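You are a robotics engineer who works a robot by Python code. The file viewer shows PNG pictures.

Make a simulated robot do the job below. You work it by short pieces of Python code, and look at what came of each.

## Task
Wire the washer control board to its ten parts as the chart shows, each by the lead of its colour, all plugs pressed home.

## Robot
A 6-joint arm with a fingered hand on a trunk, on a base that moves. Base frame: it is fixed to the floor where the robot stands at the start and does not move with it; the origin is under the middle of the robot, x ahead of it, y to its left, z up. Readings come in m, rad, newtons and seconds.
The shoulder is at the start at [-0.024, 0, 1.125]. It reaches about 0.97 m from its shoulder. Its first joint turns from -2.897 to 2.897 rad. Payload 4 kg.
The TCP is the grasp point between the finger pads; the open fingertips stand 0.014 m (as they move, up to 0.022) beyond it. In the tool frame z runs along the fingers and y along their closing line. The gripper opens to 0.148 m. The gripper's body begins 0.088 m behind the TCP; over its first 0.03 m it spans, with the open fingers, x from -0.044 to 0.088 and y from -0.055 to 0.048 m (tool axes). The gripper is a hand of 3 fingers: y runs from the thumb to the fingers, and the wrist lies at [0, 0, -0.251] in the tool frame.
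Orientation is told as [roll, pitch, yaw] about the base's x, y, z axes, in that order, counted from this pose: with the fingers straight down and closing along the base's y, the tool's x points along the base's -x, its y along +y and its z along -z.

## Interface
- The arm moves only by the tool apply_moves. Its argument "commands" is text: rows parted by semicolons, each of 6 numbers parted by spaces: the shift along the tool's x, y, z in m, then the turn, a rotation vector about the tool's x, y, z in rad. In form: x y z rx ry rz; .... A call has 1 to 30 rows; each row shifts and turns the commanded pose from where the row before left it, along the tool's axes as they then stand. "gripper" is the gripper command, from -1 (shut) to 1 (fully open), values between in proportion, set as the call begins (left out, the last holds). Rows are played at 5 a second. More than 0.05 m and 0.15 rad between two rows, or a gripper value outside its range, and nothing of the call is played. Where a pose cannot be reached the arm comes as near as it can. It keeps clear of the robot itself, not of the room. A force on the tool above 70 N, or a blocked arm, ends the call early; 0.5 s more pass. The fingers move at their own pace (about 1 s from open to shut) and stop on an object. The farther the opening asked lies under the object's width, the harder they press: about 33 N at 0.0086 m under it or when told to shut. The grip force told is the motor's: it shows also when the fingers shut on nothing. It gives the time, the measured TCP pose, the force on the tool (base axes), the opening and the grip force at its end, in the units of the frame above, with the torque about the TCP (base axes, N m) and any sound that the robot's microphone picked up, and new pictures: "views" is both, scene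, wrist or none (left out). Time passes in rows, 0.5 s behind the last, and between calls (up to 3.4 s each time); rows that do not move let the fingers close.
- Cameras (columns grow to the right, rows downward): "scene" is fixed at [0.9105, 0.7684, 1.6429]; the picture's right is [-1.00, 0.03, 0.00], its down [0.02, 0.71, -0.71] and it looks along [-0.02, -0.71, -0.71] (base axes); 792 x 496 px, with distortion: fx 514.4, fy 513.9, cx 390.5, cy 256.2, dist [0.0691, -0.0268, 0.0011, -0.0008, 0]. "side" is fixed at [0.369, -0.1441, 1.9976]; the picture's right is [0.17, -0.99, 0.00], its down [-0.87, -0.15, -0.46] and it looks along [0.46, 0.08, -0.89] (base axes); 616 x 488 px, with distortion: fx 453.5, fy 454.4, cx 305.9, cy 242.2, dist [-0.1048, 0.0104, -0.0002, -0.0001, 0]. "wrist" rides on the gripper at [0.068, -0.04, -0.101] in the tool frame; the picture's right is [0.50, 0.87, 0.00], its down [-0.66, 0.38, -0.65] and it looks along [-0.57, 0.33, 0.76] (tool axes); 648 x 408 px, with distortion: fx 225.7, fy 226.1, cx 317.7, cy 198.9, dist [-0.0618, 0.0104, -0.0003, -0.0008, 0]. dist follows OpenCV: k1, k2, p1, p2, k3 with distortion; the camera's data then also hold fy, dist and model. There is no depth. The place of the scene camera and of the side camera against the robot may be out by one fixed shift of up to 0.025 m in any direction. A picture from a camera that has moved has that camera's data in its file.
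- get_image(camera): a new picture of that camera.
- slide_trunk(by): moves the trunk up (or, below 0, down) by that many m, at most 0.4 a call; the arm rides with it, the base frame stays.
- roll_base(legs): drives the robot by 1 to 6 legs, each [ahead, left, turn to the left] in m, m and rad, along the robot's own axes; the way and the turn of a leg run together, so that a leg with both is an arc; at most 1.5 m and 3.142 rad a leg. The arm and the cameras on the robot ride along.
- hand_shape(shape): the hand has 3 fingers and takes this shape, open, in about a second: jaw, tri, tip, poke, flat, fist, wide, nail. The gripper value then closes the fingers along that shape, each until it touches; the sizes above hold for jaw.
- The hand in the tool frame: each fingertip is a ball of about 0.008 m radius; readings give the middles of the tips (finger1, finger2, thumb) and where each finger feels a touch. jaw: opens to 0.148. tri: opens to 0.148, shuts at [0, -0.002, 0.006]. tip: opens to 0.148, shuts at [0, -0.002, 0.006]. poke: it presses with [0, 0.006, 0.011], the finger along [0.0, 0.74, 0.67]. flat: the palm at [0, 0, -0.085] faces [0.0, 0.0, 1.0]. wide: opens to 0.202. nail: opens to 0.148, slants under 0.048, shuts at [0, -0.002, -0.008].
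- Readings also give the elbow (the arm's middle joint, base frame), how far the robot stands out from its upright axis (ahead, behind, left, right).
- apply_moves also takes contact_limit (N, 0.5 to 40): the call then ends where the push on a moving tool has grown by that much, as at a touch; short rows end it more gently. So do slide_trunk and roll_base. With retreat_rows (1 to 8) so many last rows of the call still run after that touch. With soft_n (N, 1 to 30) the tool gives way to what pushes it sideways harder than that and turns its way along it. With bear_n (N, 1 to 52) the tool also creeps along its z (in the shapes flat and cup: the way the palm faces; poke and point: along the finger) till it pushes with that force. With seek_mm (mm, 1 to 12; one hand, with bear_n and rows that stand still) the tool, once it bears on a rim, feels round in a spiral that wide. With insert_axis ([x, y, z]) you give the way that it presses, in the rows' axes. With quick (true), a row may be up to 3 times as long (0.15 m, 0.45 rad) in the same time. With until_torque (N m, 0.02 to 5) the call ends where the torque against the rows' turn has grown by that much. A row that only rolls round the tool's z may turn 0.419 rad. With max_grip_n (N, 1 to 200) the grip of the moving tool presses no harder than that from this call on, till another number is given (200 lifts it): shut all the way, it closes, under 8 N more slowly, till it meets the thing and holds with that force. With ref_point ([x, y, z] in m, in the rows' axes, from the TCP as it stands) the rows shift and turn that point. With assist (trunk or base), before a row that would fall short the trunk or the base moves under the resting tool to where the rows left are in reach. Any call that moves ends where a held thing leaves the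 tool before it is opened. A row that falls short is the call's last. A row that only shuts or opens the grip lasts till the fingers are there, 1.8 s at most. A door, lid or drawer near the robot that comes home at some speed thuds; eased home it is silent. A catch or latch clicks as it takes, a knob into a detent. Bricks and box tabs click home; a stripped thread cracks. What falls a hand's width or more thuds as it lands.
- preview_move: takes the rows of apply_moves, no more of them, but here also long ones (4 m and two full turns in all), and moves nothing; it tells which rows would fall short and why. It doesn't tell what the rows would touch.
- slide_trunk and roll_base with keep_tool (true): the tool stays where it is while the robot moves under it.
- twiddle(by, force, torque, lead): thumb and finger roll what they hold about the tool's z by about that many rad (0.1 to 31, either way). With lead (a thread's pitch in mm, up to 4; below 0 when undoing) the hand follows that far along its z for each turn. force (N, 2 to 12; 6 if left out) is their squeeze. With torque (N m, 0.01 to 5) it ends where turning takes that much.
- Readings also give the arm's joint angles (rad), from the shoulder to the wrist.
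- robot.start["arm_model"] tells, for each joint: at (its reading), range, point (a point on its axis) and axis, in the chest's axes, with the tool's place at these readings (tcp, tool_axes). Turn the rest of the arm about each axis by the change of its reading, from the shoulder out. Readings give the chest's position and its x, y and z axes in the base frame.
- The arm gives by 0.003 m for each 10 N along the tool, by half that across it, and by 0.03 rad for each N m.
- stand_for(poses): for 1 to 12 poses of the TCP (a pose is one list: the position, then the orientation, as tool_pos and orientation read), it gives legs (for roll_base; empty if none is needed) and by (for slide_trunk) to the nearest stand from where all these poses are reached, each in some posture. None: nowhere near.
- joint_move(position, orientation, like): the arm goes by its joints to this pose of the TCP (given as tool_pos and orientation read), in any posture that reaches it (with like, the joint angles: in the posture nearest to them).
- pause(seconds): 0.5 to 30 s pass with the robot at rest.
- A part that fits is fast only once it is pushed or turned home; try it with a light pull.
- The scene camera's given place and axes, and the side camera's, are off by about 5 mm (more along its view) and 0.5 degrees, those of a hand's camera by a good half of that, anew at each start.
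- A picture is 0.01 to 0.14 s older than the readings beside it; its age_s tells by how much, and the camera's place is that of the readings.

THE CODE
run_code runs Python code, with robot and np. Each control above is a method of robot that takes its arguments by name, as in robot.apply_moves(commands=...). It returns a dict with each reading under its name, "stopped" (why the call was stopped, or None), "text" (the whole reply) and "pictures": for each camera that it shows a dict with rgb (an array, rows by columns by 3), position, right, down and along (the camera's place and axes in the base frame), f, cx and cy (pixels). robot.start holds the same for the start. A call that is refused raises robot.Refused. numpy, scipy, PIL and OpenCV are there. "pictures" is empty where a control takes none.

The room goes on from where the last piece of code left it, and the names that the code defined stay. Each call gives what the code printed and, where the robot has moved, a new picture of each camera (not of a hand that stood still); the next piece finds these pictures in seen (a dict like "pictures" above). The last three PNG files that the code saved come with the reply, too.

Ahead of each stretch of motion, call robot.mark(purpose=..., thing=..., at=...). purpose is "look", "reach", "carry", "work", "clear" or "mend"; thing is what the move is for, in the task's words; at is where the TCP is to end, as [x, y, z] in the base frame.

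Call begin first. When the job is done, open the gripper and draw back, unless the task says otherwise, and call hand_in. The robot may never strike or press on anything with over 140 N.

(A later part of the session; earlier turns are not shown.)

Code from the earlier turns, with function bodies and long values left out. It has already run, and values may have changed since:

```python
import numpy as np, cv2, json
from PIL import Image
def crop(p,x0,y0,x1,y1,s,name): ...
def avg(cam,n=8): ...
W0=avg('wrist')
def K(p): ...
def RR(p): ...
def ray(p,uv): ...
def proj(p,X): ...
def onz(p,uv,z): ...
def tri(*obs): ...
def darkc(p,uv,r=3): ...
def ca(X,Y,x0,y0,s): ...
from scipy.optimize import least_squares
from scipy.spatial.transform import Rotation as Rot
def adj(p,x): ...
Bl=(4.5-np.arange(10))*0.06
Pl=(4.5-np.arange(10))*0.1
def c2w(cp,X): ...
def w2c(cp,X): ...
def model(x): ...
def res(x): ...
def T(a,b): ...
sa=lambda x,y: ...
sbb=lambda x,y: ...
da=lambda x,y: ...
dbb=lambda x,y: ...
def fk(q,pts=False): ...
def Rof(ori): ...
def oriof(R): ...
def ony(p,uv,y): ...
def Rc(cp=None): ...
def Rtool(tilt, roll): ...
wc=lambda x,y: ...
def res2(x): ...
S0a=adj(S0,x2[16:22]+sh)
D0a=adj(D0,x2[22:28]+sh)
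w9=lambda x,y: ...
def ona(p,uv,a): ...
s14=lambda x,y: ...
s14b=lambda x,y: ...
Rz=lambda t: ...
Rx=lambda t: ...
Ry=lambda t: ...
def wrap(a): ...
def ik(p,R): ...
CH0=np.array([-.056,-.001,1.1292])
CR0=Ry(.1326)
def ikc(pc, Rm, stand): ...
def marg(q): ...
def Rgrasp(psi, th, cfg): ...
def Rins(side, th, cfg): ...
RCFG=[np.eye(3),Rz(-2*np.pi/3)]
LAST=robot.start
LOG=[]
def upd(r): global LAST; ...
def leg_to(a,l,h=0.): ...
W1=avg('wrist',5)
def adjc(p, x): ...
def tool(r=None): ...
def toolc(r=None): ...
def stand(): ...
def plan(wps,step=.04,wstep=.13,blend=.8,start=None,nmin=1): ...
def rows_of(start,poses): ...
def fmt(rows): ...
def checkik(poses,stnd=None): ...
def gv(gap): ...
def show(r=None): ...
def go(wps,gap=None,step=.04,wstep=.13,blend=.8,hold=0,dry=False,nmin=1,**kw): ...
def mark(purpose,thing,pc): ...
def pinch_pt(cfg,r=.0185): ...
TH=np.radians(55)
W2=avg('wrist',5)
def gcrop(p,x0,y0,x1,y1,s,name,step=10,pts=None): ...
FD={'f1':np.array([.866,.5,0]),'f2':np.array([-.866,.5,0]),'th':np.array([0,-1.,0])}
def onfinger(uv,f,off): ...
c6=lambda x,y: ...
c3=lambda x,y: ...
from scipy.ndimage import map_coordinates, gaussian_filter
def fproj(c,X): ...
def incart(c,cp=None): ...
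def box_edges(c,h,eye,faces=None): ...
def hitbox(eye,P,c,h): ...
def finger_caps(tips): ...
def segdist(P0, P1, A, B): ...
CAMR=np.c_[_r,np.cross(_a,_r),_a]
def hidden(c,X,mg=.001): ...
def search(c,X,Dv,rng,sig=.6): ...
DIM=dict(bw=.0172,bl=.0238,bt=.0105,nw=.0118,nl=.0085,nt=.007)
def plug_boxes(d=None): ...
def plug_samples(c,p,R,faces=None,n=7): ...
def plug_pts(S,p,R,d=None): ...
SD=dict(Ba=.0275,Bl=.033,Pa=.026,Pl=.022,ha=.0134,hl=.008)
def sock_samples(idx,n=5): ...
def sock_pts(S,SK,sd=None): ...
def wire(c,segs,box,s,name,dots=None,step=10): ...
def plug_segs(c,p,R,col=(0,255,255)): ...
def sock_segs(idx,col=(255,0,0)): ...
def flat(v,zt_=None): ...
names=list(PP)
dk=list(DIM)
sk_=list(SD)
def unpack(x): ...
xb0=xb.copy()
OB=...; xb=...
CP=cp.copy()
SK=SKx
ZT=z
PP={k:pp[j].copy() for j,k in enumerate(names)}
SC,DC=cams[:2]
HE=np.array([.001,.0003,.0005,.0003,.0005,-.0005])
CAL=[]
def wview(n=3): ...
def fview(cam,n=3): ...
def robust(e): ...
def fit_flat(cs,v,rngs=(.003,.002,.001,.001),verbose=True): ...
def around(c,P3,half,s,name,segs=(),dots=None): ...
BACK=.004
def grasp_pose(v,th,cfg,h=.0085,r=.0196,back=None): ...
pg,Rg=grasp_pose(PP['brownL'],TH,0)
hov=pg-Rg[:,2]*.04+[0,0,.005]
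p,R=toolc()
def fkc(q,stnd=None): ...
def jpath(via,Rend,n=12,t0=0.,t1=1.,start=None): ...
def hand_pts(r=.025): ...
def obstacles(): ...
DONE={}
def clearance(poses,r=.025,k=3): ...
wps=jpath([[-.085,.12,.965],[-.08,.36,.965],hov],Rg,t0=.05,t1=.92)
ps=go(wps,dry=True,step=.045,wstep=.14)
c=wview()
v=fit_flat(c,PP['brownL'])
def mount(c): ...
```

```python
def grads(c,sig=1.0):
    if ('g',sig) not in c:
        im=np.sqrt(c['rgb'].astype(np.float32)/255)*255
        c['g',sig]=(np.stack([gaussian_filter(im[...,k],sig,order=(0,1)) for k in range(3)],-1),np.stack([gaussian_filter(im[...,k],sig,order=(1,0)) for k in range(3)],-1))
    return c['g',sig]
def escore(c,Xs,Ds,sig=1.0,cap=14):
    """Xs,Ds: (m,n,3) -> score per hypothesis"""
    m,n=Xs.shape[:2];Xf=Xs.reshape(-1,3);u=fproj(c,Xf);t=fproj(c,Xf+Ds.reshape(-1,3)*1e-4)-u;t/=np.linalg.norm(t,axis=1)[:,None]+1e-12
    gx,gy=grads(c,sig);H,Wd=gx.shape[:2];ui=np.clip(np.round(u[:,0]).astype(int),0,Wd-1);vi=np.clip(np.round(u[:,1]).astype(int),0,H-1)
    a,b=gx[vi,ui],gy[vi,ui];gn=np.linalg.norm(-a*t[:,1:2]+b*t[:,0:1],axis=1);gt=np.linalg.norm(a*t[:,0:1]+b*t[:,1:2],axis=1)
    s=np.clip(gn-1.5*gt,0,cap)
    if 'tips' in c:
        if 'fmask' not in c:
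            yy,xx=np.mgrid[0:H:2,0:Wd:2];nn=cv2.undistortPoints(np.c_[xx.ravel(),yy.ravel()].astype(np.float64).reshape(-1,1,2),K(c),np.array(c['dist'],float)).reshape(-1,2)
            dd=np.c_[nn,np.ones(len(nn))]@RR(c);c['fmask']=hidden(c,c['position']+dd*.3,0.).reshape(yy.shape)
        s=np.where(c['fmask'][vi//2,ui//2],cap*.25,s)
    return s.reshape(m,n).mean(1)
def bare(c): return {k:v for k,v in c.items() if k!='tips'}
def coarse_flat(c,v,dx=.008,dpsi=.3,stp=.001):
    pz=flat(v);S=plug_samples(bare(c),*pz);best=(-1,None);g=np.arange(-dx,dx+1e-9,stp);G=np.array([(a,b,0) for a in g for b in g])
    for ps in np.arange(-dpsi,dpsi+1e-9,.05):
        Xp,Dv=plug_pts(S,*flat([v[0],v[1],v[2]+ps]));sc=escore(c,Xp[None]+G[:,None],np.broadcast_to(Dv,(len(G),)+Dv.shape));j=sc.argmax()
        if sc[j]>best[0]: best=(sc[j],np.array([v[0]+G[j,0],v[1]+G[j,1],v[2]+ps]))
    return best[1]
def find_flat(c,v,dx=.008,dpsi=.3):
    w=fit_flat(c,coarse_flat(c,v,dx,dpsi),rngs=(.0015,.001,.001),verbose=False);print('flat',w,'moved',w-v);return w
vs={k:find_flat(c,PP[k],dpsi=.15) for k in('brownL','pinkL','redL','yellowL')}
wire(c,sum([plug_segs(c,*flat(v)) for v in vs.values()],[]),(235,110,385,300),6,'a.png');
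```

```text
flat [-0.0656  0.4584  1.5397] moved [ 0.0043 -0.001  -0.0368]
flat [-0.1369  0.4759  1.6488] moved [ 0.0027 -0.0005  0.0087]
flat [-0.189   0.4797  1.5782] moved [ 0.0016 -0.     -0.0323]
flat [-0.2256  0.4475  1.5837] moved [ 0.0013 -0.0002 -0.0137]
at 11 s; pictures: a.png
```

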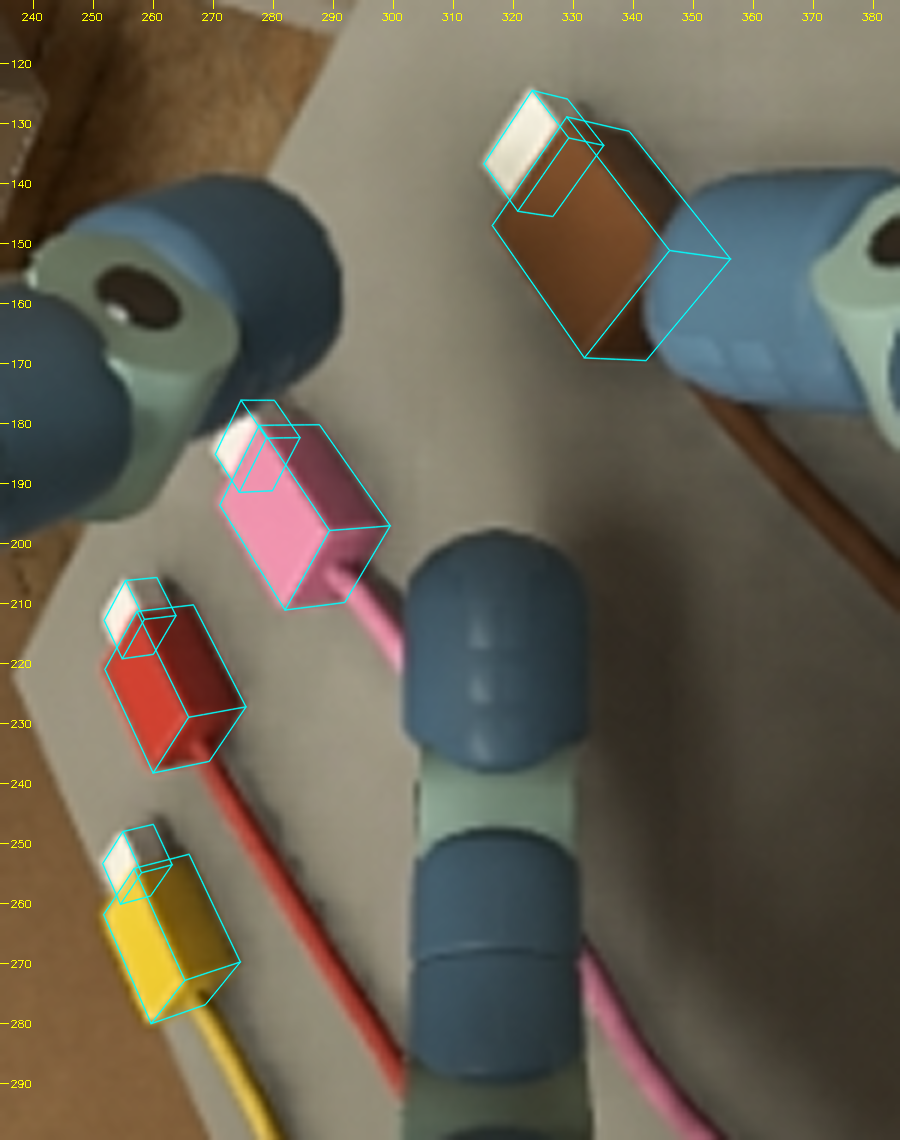

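```python
W3=dict(c['raw']);W3['tips']=c['tips'];W3['sm',.6]=gaussian_filter(W3['rgb'].astype(np.float32),(.6,.6,0))
cp,SKx,z,d,sd,he,cv,pp,cams=unpack(xb)
def obs_for(c,socks,plugs,SKx,poses,holes=True,toponly=False,bodyonly=False,vi=0):
    OB=[]
    if len(socks):
        S=sock_samples(socks);Xp,Dv=sock_pts(S,SKx);u,n,ok,g=search(c,Xp,Dv,1.5);ok&=~hidden(c,Xp)
        if not holes: ok&=S[:,1]==0
        OB.append((vi,-1,S[ok],u[ok],n[ok]))
    for k in plugs:
        pz=flat(poses[k]);S=plug_samples(c,*pz,faces=[(2,1)] if toponly else None,n=4)
        if not len(S): continue
        if bodyonly: S=S[S[:,0]==0]
        Xp,Dv=plug_pts(S,*pz);u,n,ok,g=search(c,Xp,Dv,1.5);OB.append((vi,names.index(k),S[ok],u[ok],n[ok]))
    return OB
OBS=list(OB)+obs_for(c,[],list(vs),SK,vs,vi=5)
VIEWS=[S0a,D0a,W0,W1,W2,W3]
def unpack2(x):
    cp=x[:3];SKx=np.r_[np.c_[np.zeros(10),Bl,np.full(10,x[3])],np.c_[np.full(10,x[4]),Pl,x[5:15]]];z=x[15]
    d=dict(zip(dk,x[16:22]));sd=dict(zip(sk_,x[22:28]));he=x[28:34];pp=x[34:94].reshape(-1,3);cv=x[94:].reshape(-1,6)
    return cp,SKx,z,d,sd,he,cv,pp,[incart(adjc(v,cv[i]+(he if i>=2 else 0)),cp) for i,v in enumerate(VIEWS)]
def bundle(x0,sp=.0007,sr=.002):
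    def rb(x):
        cp,SKx,z,d,sd,he,cv,pp,cams=unpack2(x);o=[]
        for vi,j,S,u,n in OBS:
            Xp=sock_pts(S,SKx,sd)[0] if j<0 else plug_pts(S,np.r_[pp[j,:2],z+d['bt']/2],Rz(pp[j,2]),d)[0]
            o.append(robust(((fproj(cams[vi],Xp)-u)*n).sum(1)/(.35 if j<0 else .5)))
        return np.r_[np.concatenate(o),he[:3]/[.001,.003,.003],he[3:]/.004,(cv[:2]/.01).ravel(),(cv[2:,:3]/sp).ravel(),(cv[2:,3:]/sr).ravel(),(x[36:94:3]-xb0[66::3])/.03]
    o=least_squares(rb,x0,x_scale=1e-3,max_nfev=25);cp,SKx,z,d,sd,he,cv,pp,cams=unpack2(o.x)
    sg=np.sqrt(np.diag(np.linalg.inv(o.jac.T@o.jac)))
    print('rms %.3f'%np.sqrt(np.mean(o.fun**2)),cp,SKx[0],SKx[10,0],SKx[10:,2],'ZT %.4f'%z,'\n',{k:round(float(v),4) for k,v in {**d,**sd}.items()},'\nHE',he,'+-',sg[28:34],'\n',cv);return o.x
xc=bundle(np.r_[xb[:34],xb[64:],xb[34:64],np.zeros(6)])
print(unpack2(xc)[7][:4])
sc=fview('scene');p,R=toolc();tp=np.array(LAST['fingertips'])@R.T+p
wire(sc,plug_segs(sc,*flat(PP['brownL'])),(300,340,400,440),10,'a.png',dots=fproj(sc,tp));
```

```text
rms 0.630 [ 0.8904 -0.102  -0.3303] [0.     0.27   0.8849] 0.15337583552588568 [0.9253 0.9254 0.9155 0.9067 0.9224 0.9607 0.9049 0.9307 0.9165 0.9045] ZT 0.8598 
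 {'bw': 0.0173, 'bl': 0.0232, 'bt': 0.0119, 'nw': 0.0119, 'nl': 0.0094, 'nt': 0.0065, 'Ba': 0.0281, 'Bl': 0.0343, 'Pa': 0.0267, 'Pl': 0.0246, 'ha': 0.0131, 'hl': 0.0082} 
HE [ 0.0003  0.0012  0.0024  0.0004  0.0009 -0.0003] +- [0.0006 0.0006 0.0008 0.0014 0.0013 0.0015] 
 [[-0.0056 -0.0018 -0.0032 -0.0022  0.0038 -0.0021]
 [-0.0024 -0.0008  0.0005  0.0007  0.0013  0.0022]
 [ 0.0004 -0.0002 -0.0016 -0.0003  0.0005  0.0016]
 [-0.0002  0.0002  0.0006  0.0005 -0.0021 -0.0007]
 [-0.0002  0.0005  0.0005 -0.0007 -0.0003 -0.0004]
 [ 0.0001 -0.0004  0.0007  0.0006  0.0021 -0.0005]]
[[-0.0695  0.459   1.5452]
 [-0.1397  0.4762  1.643 ]
 [-0.1908  0.4797  1.5998]
 [-0.2269  0.4479  1.5966]]
at 11 s; pictures: a.png
```

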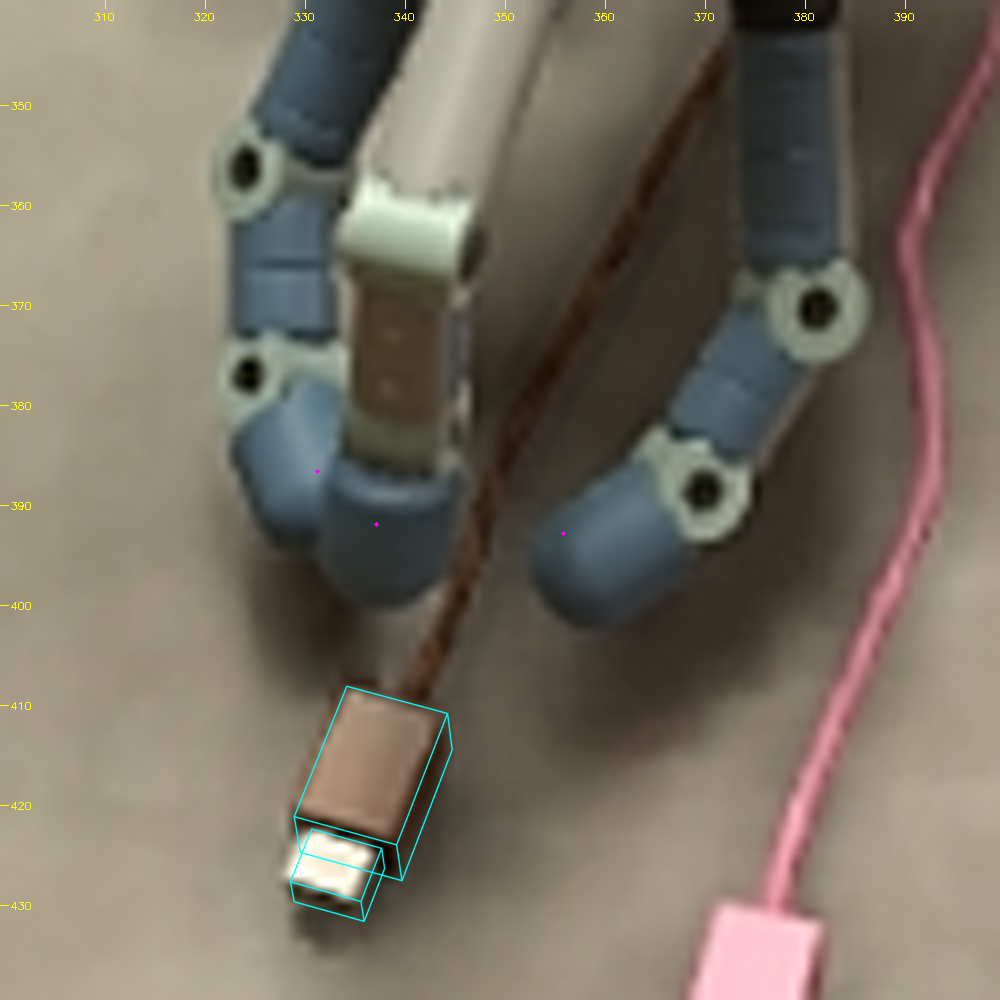

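```python
def adopt(x):
    global CP,SK,ZT,HE,PP,SC,DC
    cp,SKx,z,d,sd,he,cv,pp,cams=unpack2(x);DIM.update(d);SD.update(sd);CP=cp.copy();SK=SKx.copy();ZT=z;HE=he.copy();PP={k:pp[j].copy() for j,k in enumerate(names)};SC,DC=cams[:2]
adopt(xc)
c=wview();v=find_flat(c,PP['brownL'],dx=.004,dpsi=.1)
def tipsc(r=None):
    r=LAST if r is None else r
    p,R=toolc(r);return np.array(r['fingertips'])@R.T+p
pg,Rg=grasp_pose(v,TH,0,h=.019,r=.0196)
mark('reach','brown lead, left plug',pg-[0,0,.01])
r=go([(pg,Rg)],step=.02);print(tipsc()-[0,0,ZT])
p,R=toolc()
r=go([(np.r_[pg[:2],p[2]-.013],Rg)],step=.002,contact_limit=3);print(tipsc()-[0,0,ZT])
c=wview();around(c,flat(v)[0],70,7,'a.png',plug_segs(c,*flat(v)))
sc=fview('scene');wire(sc,plug_segs(sc,*flat(PP['brownL'])),(300,360,400,450),10,'b.png',dots=fproj(sc,tipsc()));
```

```text
flat [-0.07    0.4592  1.542 ] moved [-0.0005  0.0002 -0.0032]
2 rows margin 0.94 reach 0.558 jump 0.05
t 12.3 tcp [-0.0692  0.456   0.8907] F [ 0.1622 -0.473  -1.    ] M [ 0.0381 -0.0186  0.    ] gap 0.0334 grip 0.0 stopped None
    fingertips: [[0.0212, 0.0117, 0.0058], [-0.0213, 0.0113, 0.0055], [0.0003, -0.0253, 0.0069]]
    joints allow a turn about the tool's z of: [2.269, -3.665]
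    err mm [0.9034 0.1249 0.4724] rad [ 0.0052  0.0028 -0.0015]
[[-0.0481  0.4535  0.018 ]
 [-0.0906  0.4548  0.0186]
 [-0.0683  0.4761  0.0478]]
8 rows margin 0.97 reach 0.560 jump 0.02
t 14.2 tcp [-0.0704  0.4543  0.8813] F [0.0243 0.8541 2.6   ] M [-0.0095 -0.0032  0.    ] gap 0.0343 grip 0.0 stopped stopped in row 7: the force on the tool changed by as much as was asked; the commanded pose now lies on the row's line, as far along as the tool got
    fingertips: [[0.0212, 0.0117, 0.0058], [-0.0213, 0.0113, 0.0055], [0.0003, -0.0253, 0.0069]]
    touch: [[0.0236, 0.0186, 0.011], [-0.0235, 0.0187, 0.0112], -]
    joints allow a turn about the tool's z of: [2.269, -3.665]
    stopped in row 7: the force on the tool changed by as much as was asked; the commanded pose now lies on the row's line, as far along as the tool got
    err mm [-0.3156 -1.5616  3.6   ] rad [-0.0019  0.0011 -0.0015]
[[-0.0493  0.4517  0.0086]
 [-0.0918  0.453   0.0092]
 [-0.0695  0.4745  0.0383]]
at 14 s; pictures: scene, wrist, side, a.png, b.png
```

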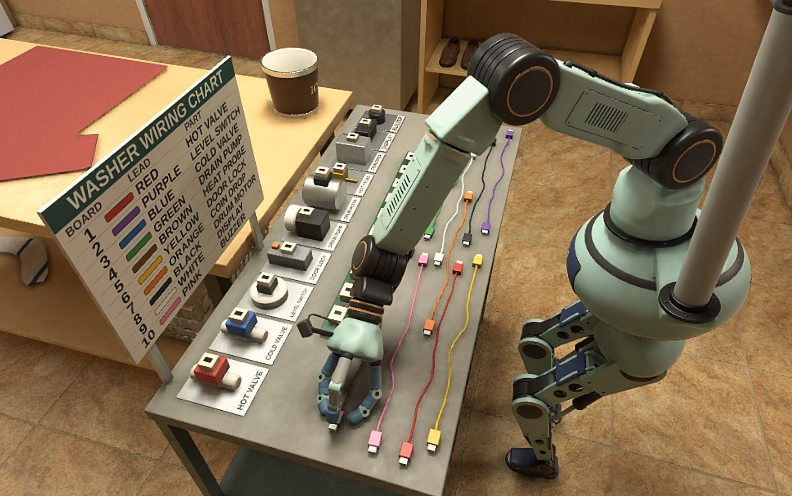

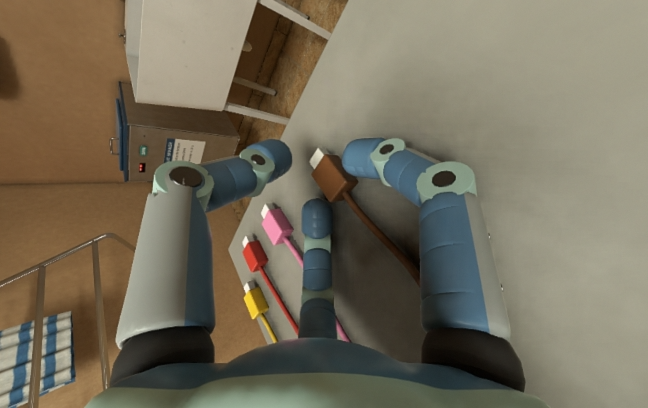

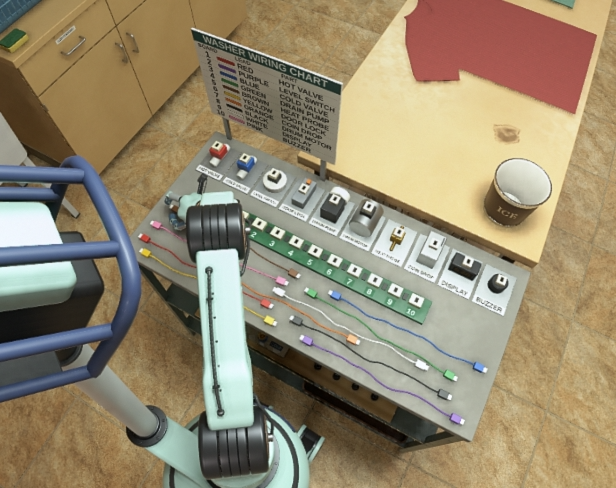

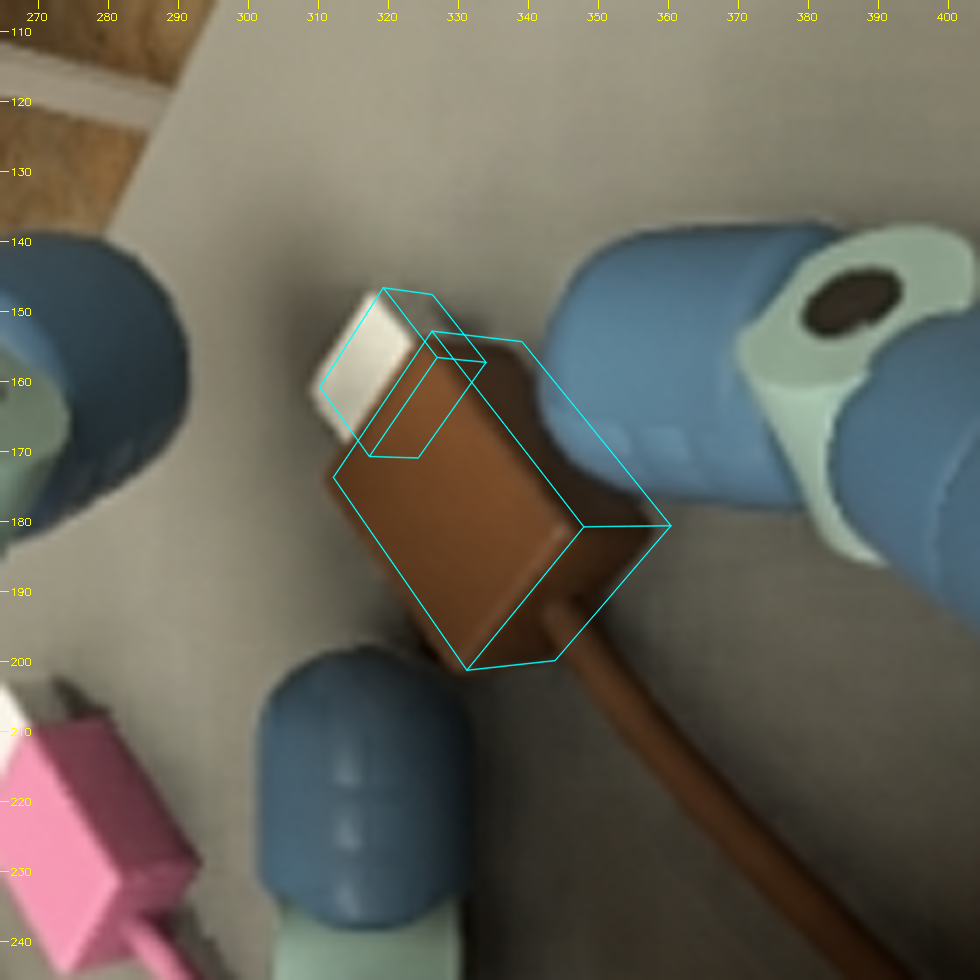

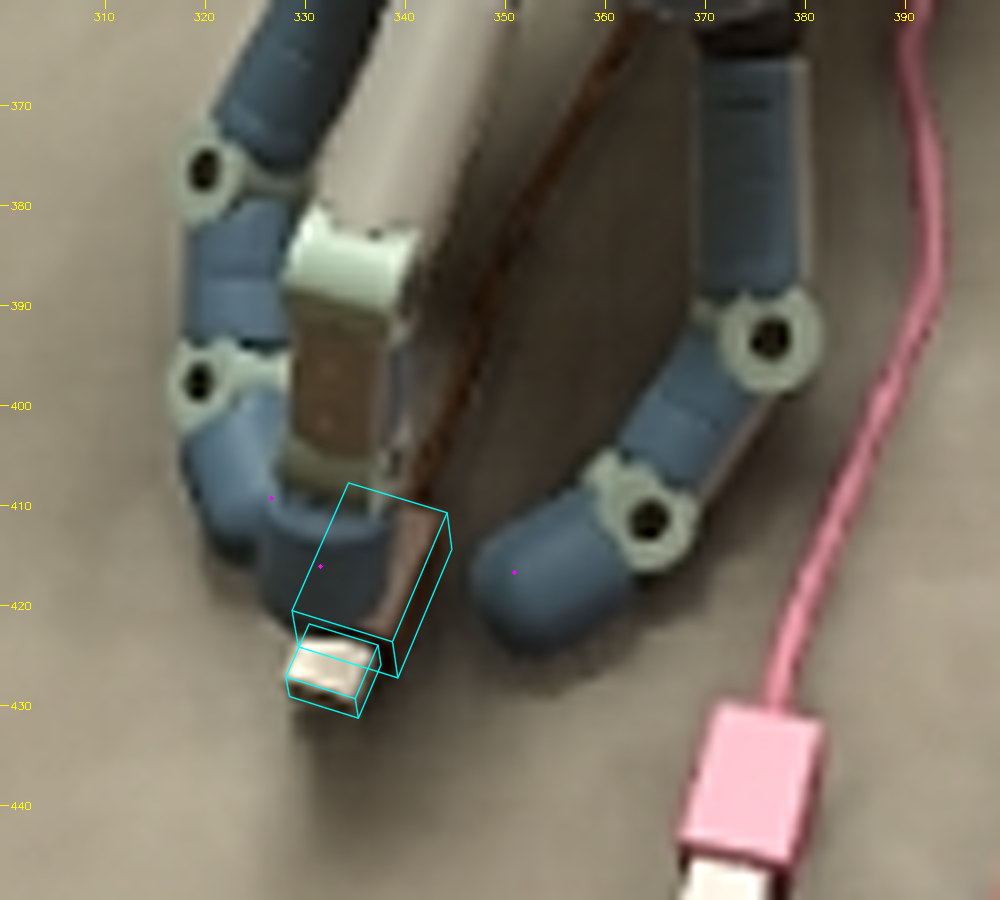

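```python
def rel(ds,**kw):
    # rows given as shifts in the cart frame, orientation kept
    p,R=toolc();rows=[np.r_[R.T@np.array(d,float),0,0,0] for d in ds]
    r=upd(robot.apply_moves(commands=fmt(rows),**kw));show();return r
mark('work','brown lead, left plug',toolc()[0])
r=rel([[0,0,-.0005],[0,0,-.0007],[0,0,0],[0,0,0],[0,0,0]],gripper=-1,max_grip_n=15)
print(tipsc()-[0,0,ZT])
c=wview();around(c,flat(v)[0],70,7,'a.png',plug_segs(c,*flat(v)))
sc=fview('scene');wire(sc,plug_segs(sc,*flat(PP['brownL'])),(300,360,400,450),10,'b.png',dots=fproj(sc,tipsc()));
```

```text
t 16.8 tcp [-0.0711  0.4556  0.8811] F [-0.0676  0.5054  0.    ] M [-0.0159  0.0157 -0.01  ] gap 0.0097 grip 14.4 stopped None
    mean force: [0.15, 0.02, -0.24]
    fingertips: [[0.0143, 0.0058, 0.0053], [-0.0135, 0.0049, 0.0054], [0.0, -0.0011, 0.0029]]
    touch: [[0.0093, 0.0064, 0.0049], [-0.0091, 0.0052, 0.0053], [0.0002, 0.0021, 0.0048]]
    joints allow a turn about the tool's z of: [2.269, -3.665]
[[-0.0568  0.4562  0.0135]
 [-0.0845  0.4576  0.0142]
 [-0.071   0.4586  0.0206]]
at 17 s; pictures: scene, wrist, side, a.png, b.png
```

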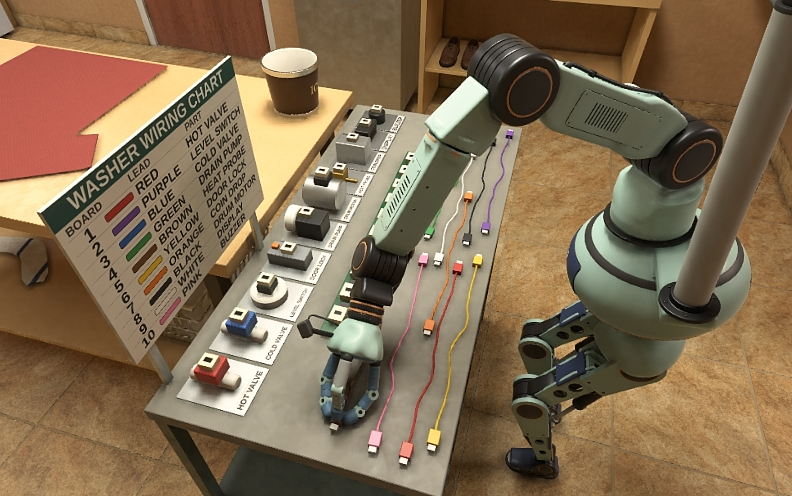

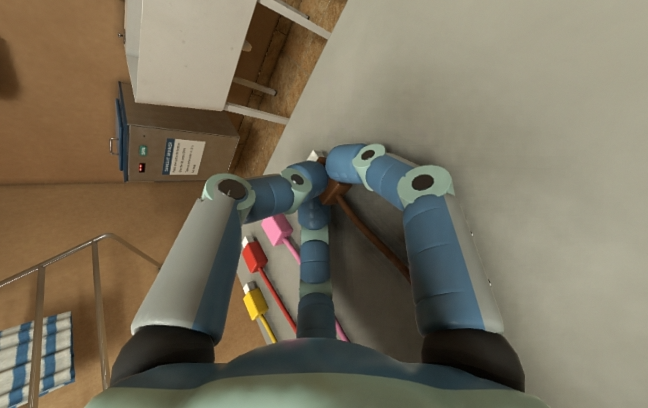

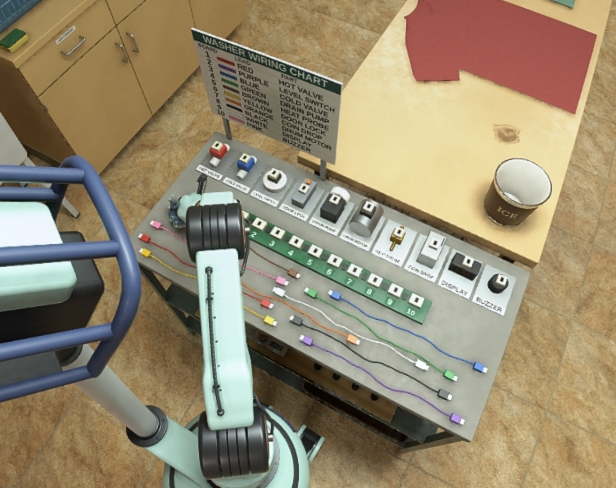

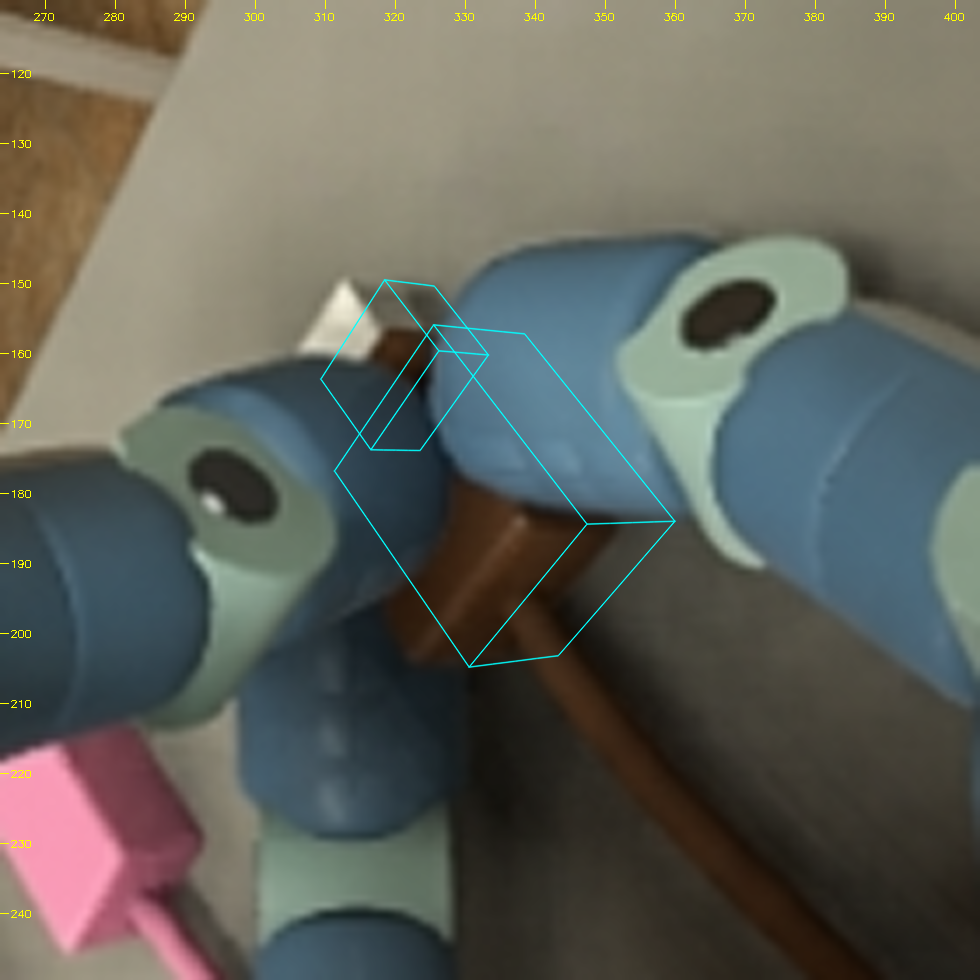

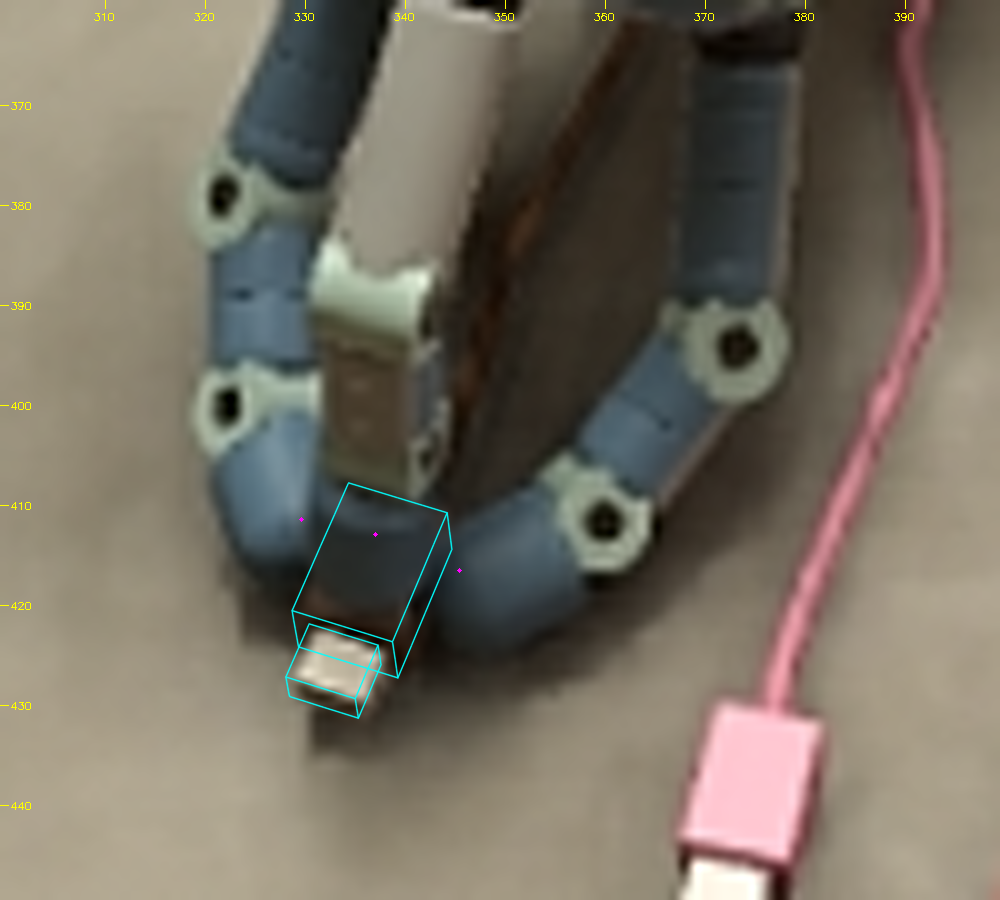

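```python
G0=c
p,R=toolc()
tg=p+[-.022,.062,.05]
mark('carry','brown lead, left plug',tg)
r=go([(p+[0,.003,.015],R),(tg,R)],step=.012,hold=1)
c=wview();G1=c
sc=fview('scene');dc=fview('side')
a1=around(G0,np.array([toolc(LOG[-2])[0]]),60,6,None);a2=around(G1,np.array([toolc()[0]]),60,6,None)
Image.fromarray(np.hstack([a1,a2])).save('a.png')
wire(sc,[],(290,220,440,496),4,'b.png');
```

```text
10 rows margin 0.97 reach 0.574 jump 0.04
t 19.0 tcp [-0.092   0.5171  0.9321] F [ 0.1 -0.6  0. ] M [ 0.0284  0.0097 -0.01  ] gap 0.0084 grip 15.2 stopped None
    fingertips: [[0.0143, 0.0058, 0.0053], [-0.0137, 0.0059, 0.005], [0.0, -0.0011, 0.0029]]
    touch: [[0.0092, 0.0056, 0.0046], [-0.0087, 0.0058, 0.0049], [0.0004, 0.0036, 0.0058]]
    joints allow a turn about the tool's z of: [2.094, -3.84]
    err mm [ 1.1092 -0.4483  1.    ] rad [-0.003   0.0001 -0.001 ]
at 19 s; pictures: scene, wrist, side, a.png, b.png
```

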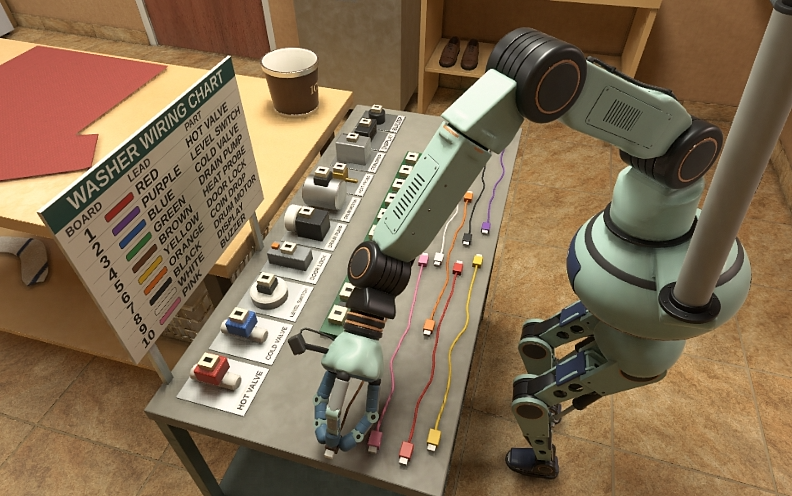

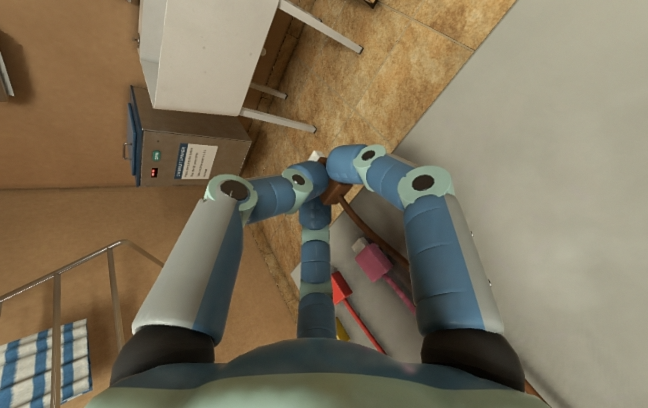

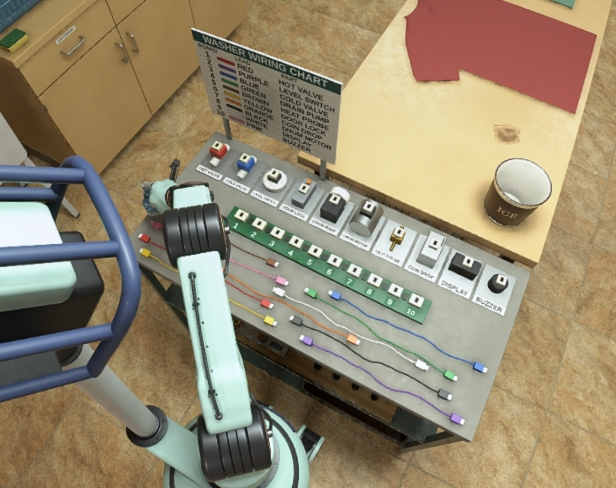

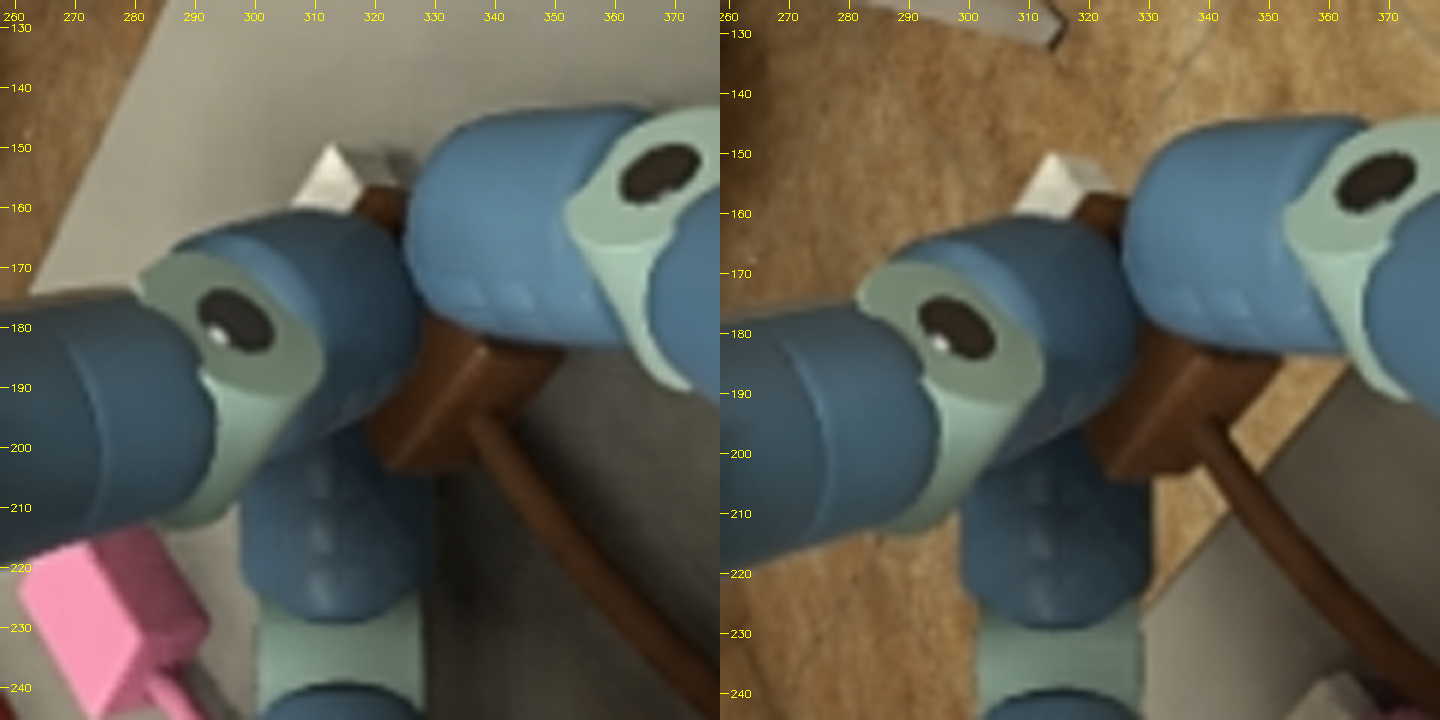

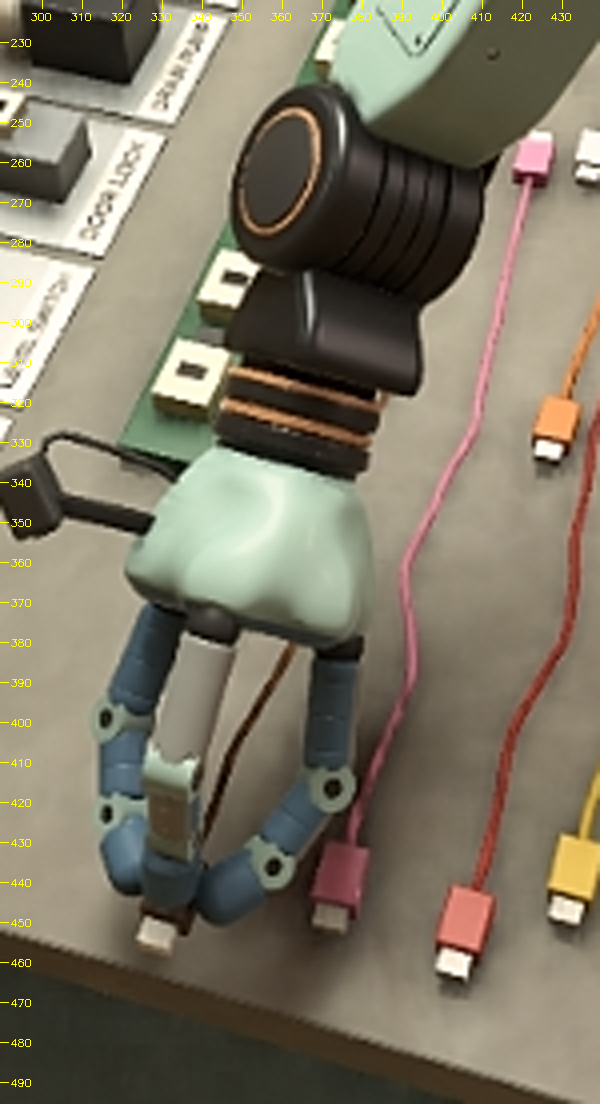

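```python
for q in CAL: print(mount(q))
CAMP0=np.array([.0685,-.0395,-.101])
def toolcam(c):
    q={k:v for k,v in c.items() if k in('rgb','f','fy','cx','cy','dist')};q['position']=CAMP0.copy();q['right'],q['down'],q['along']=CAMR.T.copy()
    return adjc(q,HE)
def fingermask(rgb):
    im=gaussian_filter(rgb.astype(np.float32),(.7,.7,0));m=((im[...,2]>im[...,0]+5)|(im[...,1]>im[...,0]+8)).astype(np.uint8)
    m=cv2.morphologyEx(m,cv2.MORPH_CLOSE,np.ones((5,5),np.uint8));return cv2.morphologyEx(m,cv2.MORPH_OPEN,np.ones((3,3),np.uint8))
FM={0:fingermask(G1['rgb'])}
def nominal_inhand(th,cfg,back=.003):
    R=Rgrasp(0,th,cfg).T   # plug axes in the tool frame
    return RCFG[cfg].T@np.array([0,.0058,.005])+R@np.array([back,0,-.003]),R
def hand_samples(t,p,R,mask,n=16):
    eye=R.T@(t['position']-p);bx=plug_boxes();S=[]
    for b,(cc,h) in enumerate(bx):
        for A,B,key in box_edges(cc,h,eye):
            k=key[0]
            if b==1 and k!=0 and A[0]<cc[0]: continue
            m=max(4,int(n*2*h[k]/.02*(1.5 if b else 1)+.5));ts=np.linspace(.1,.9,m);Pp=A+np.outer(ts,B-A)
            ok=~hitbox(eye,Pp,bx[1-b][0],bx[1-b][1]-1e-4)
            if b==0: ok&=segdist(np.tile(eye,(m,1)),Pp,np.array([-h[0],0,0]),np.array([-.04,0,0]))>.003
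            u=np.round(fproj(t,Pp@R.T+p)).astype(int);ok&=mask[u[:,1],u[:,0]]==0
            S+=[(b,*((q-cc)/h),k) for q in Pp[ok]]
    return np.array(S).reshape(-1,5)
def hp(x,p0,R0): return p0+R0@x[:3],R0@Rot.from_rotvec(x[3:]).as_matrix()
def near_mask(cfg,dil=1):
    # only the two near fingers hide the plug; the far finger lies behind it
    m=FM[cfg].copy();m[197:240,312:340]=0 ;m[190:197,322:340]=0
    return cv2.dilate(m,np.ones((2*dil+1,2*dil+1),np.uint8))
t=toolcam(G1);p0,R0=nominal_inhand(TH,0)
a=wire(t,plug_segs(t,p0,R0),(280,135,370,225),10,None)
m=np.kron(near_mask(0)[135:225,280:370],np.ones((10,10),np.uint8));a2=a.copy();a2[m>0]//=2
Image.fromarray(np.hstack([a,a2])).save('a.png')
```

```text
(array([ 0.0656, -0.0401, -0.0999]), array([ 0.0002, -0.0011, -0.0001]))
(array([ 0.0684, -0.0395, -0.1008]), array([ 0.0002, -0.0005,  0.0003]))
(array([ 0.0661, -0.0408, -0.1014]), array([ 0.0006, -0.0005,  0.    ]))
(array([ 0.0677, -0.0404, -0.1002]), array([-0.0009,  0.0001,  0.0001]))
(array([ 0.0671, -0.04  , -0.0997]), array([ 0.0024, -0.0007, -0.0023]))
at 19 s; pictures: a.png
```

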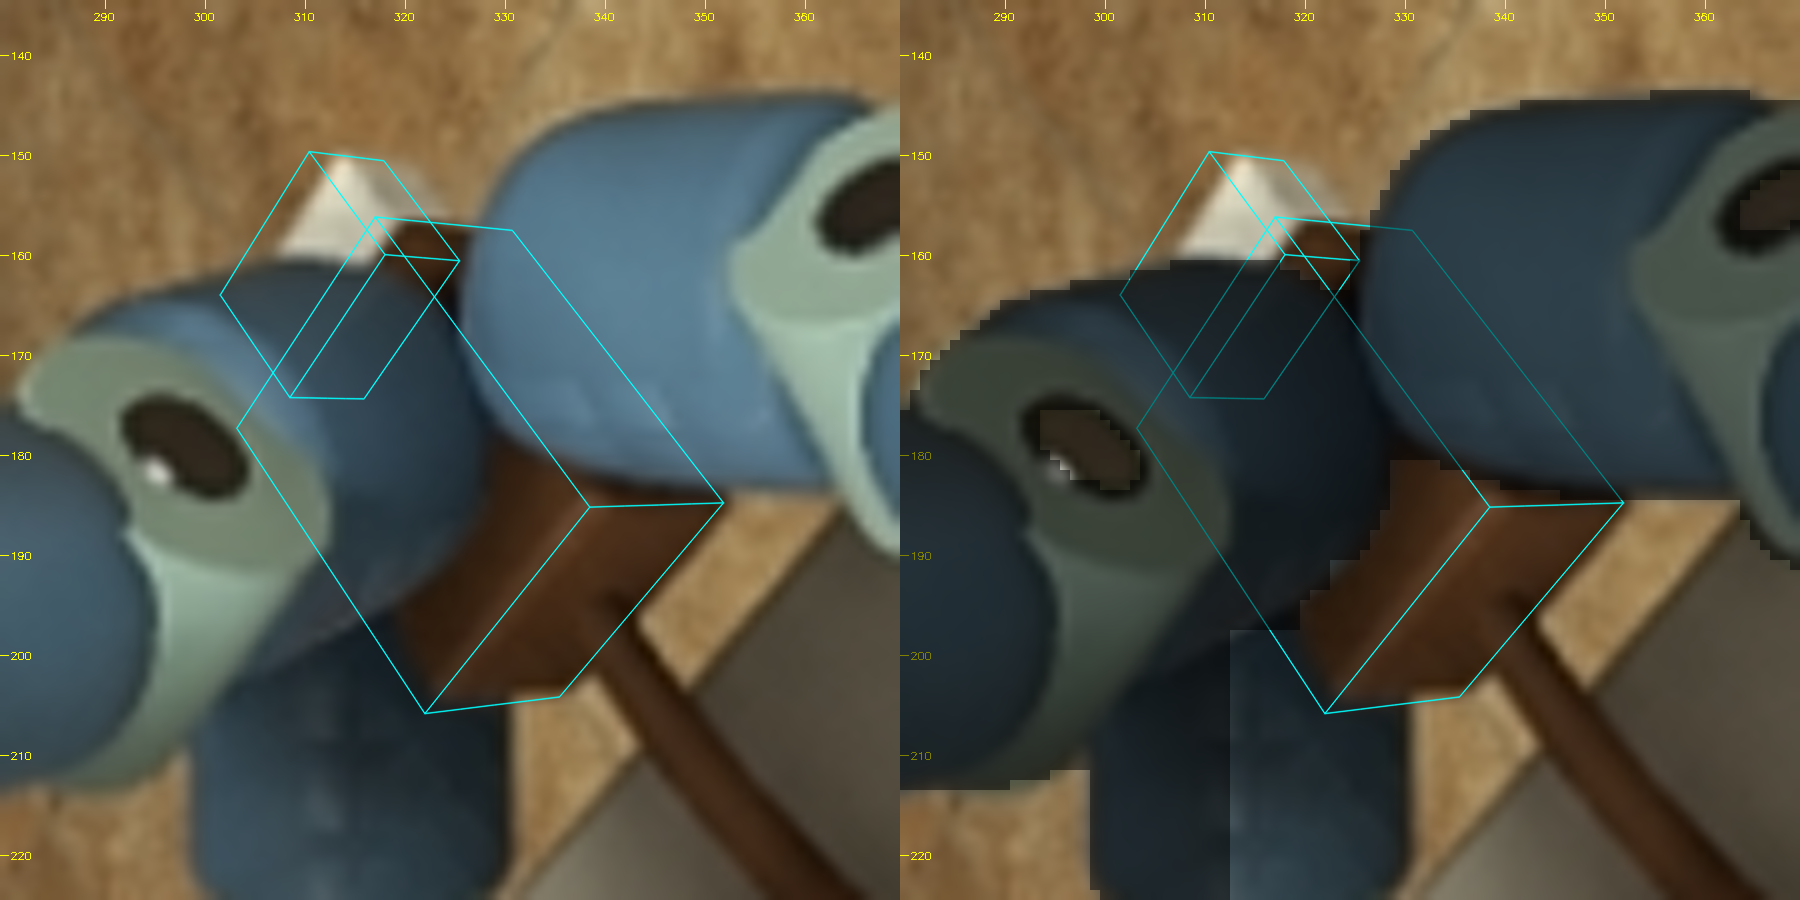

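```python
CAMP0=np.array([.068,-.040,-.101])
def fit_inhand(c,th,cfg,p0=None,R0=None,name='a.png',sig=(.004,.0005,.003,.08,.15,.06),coarse=True):
    t=toolcam(c);mask=near_mask(cfg)
    if p0 is None: p0,R0=nominal_inhand(th,cfg)
    x=np.zeros(6)
    if coarse:
        best=-1;g=np.array([(a,0,b) for a in np.arange(-.005,.0051,.0005) for b in np.arange(-.003,.0031,.0005)])
        S=hand_samples(t,p0,R0,mask*0,n=10);gx,gy=grads(t,.8)
        for pit in np.arange(-.24,.241,.04):
          for yaw in(-.06,0,.06):
            Xp,Dv=plug_pts(S,*hp(np.r_[0,0,0,0,pit,yaw],p0,R0));Xs=(Xp[None]+(g@R0.T)[:,None]).reshape(-1,3);Ds=np.tile(Dv,(len(g),1))
            u=fproj(t,Xs);tt=fproj(t,Xs+Ds*1e-4)-u;tt/=np.linalg.norm(tt,axis=1)[:,None];ui,vi=np.round(u).astype(int).T
            a,b=gx[vi,ui],gy[vi,ui];s=np.clip(np.linalg.norm(-a*tt[:,1:]+b*tt[:,:1],axis=1)-1.5*np.linalg.norm(a*tt[:,:1]+b*tt[:,1:],axis=1),0,10)
            s=np.where(mask[vi,ui]>0,2.,s).reshape(len(g),-1).mean(1)-1.0*pit**2-4*yaw**2;j=s.argmax()
            if s[j]>best: best=s[j];x=np.r_[g[j],0,pit,yaw]
    for rg in(2.,1.5,1.3,1.3):
        S=hand_samples(t,*hp(x,p0,R0),mask);Xp,Dv=plug_pts(S,*hp(x,p0,R0));u,n,ok,g_=search(t,Xp,Dv,rg);S,u,n=S[ok],u[ok],n[ok]
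        o=least_squares(lambda y:np.r_[robust(((fproj(t,plug_pts(S,*hp(y,p0,R0))[0])-u)*n).sum(1)/.6),y/np.array(sig)],x,x_scale=[1e-3]*3+[.05]*3);x=o.x
    J=o.jac;sg=np.sqrt(np.diag(np.linalg.inv(J.T@J)));p,R=hp(x,p0,R0)
    print('in hand dx mm',x[:3]*1e3,'rot',x[3:],'+-',sg[:3]*1e3,sg[3:],'n',len(S),'rms %.2f'%np.sqrt(np.mean(o.fun**2)))
    if name: wire(t,plug_segs(t,p,R),(270,135,370,225),9,name,dots=u)
    return p,R
IH=fit_inhand(G1,TH,0)
def held(IH,r=None):
    p,R=toolc(r);return p+R@IH[0],R@IH[1]
print(held(IH));wire(sc,plug_segs(sc,*held(IH)),(305,420,355,470),16,'b.png');
```

```text
in hand dx mm [ 0.6331  0.5389 -1.9629] rot [0.0367 0.0277 0.0152] +- [0.2941 0.3248 0.441 ] [0.0228 0.0088 0.0096] n 69 rms 0.55
(array([-0.0924,  0.5215,  0.9195]), array([[ 0.0155, -0.9991,  0.0385],
       [ 0.9994,  0.0168,  0.0317],
       [-0.0323,  0.038 ,  0.9988]]))
at 19 s; pictures: a.png, b.png
```

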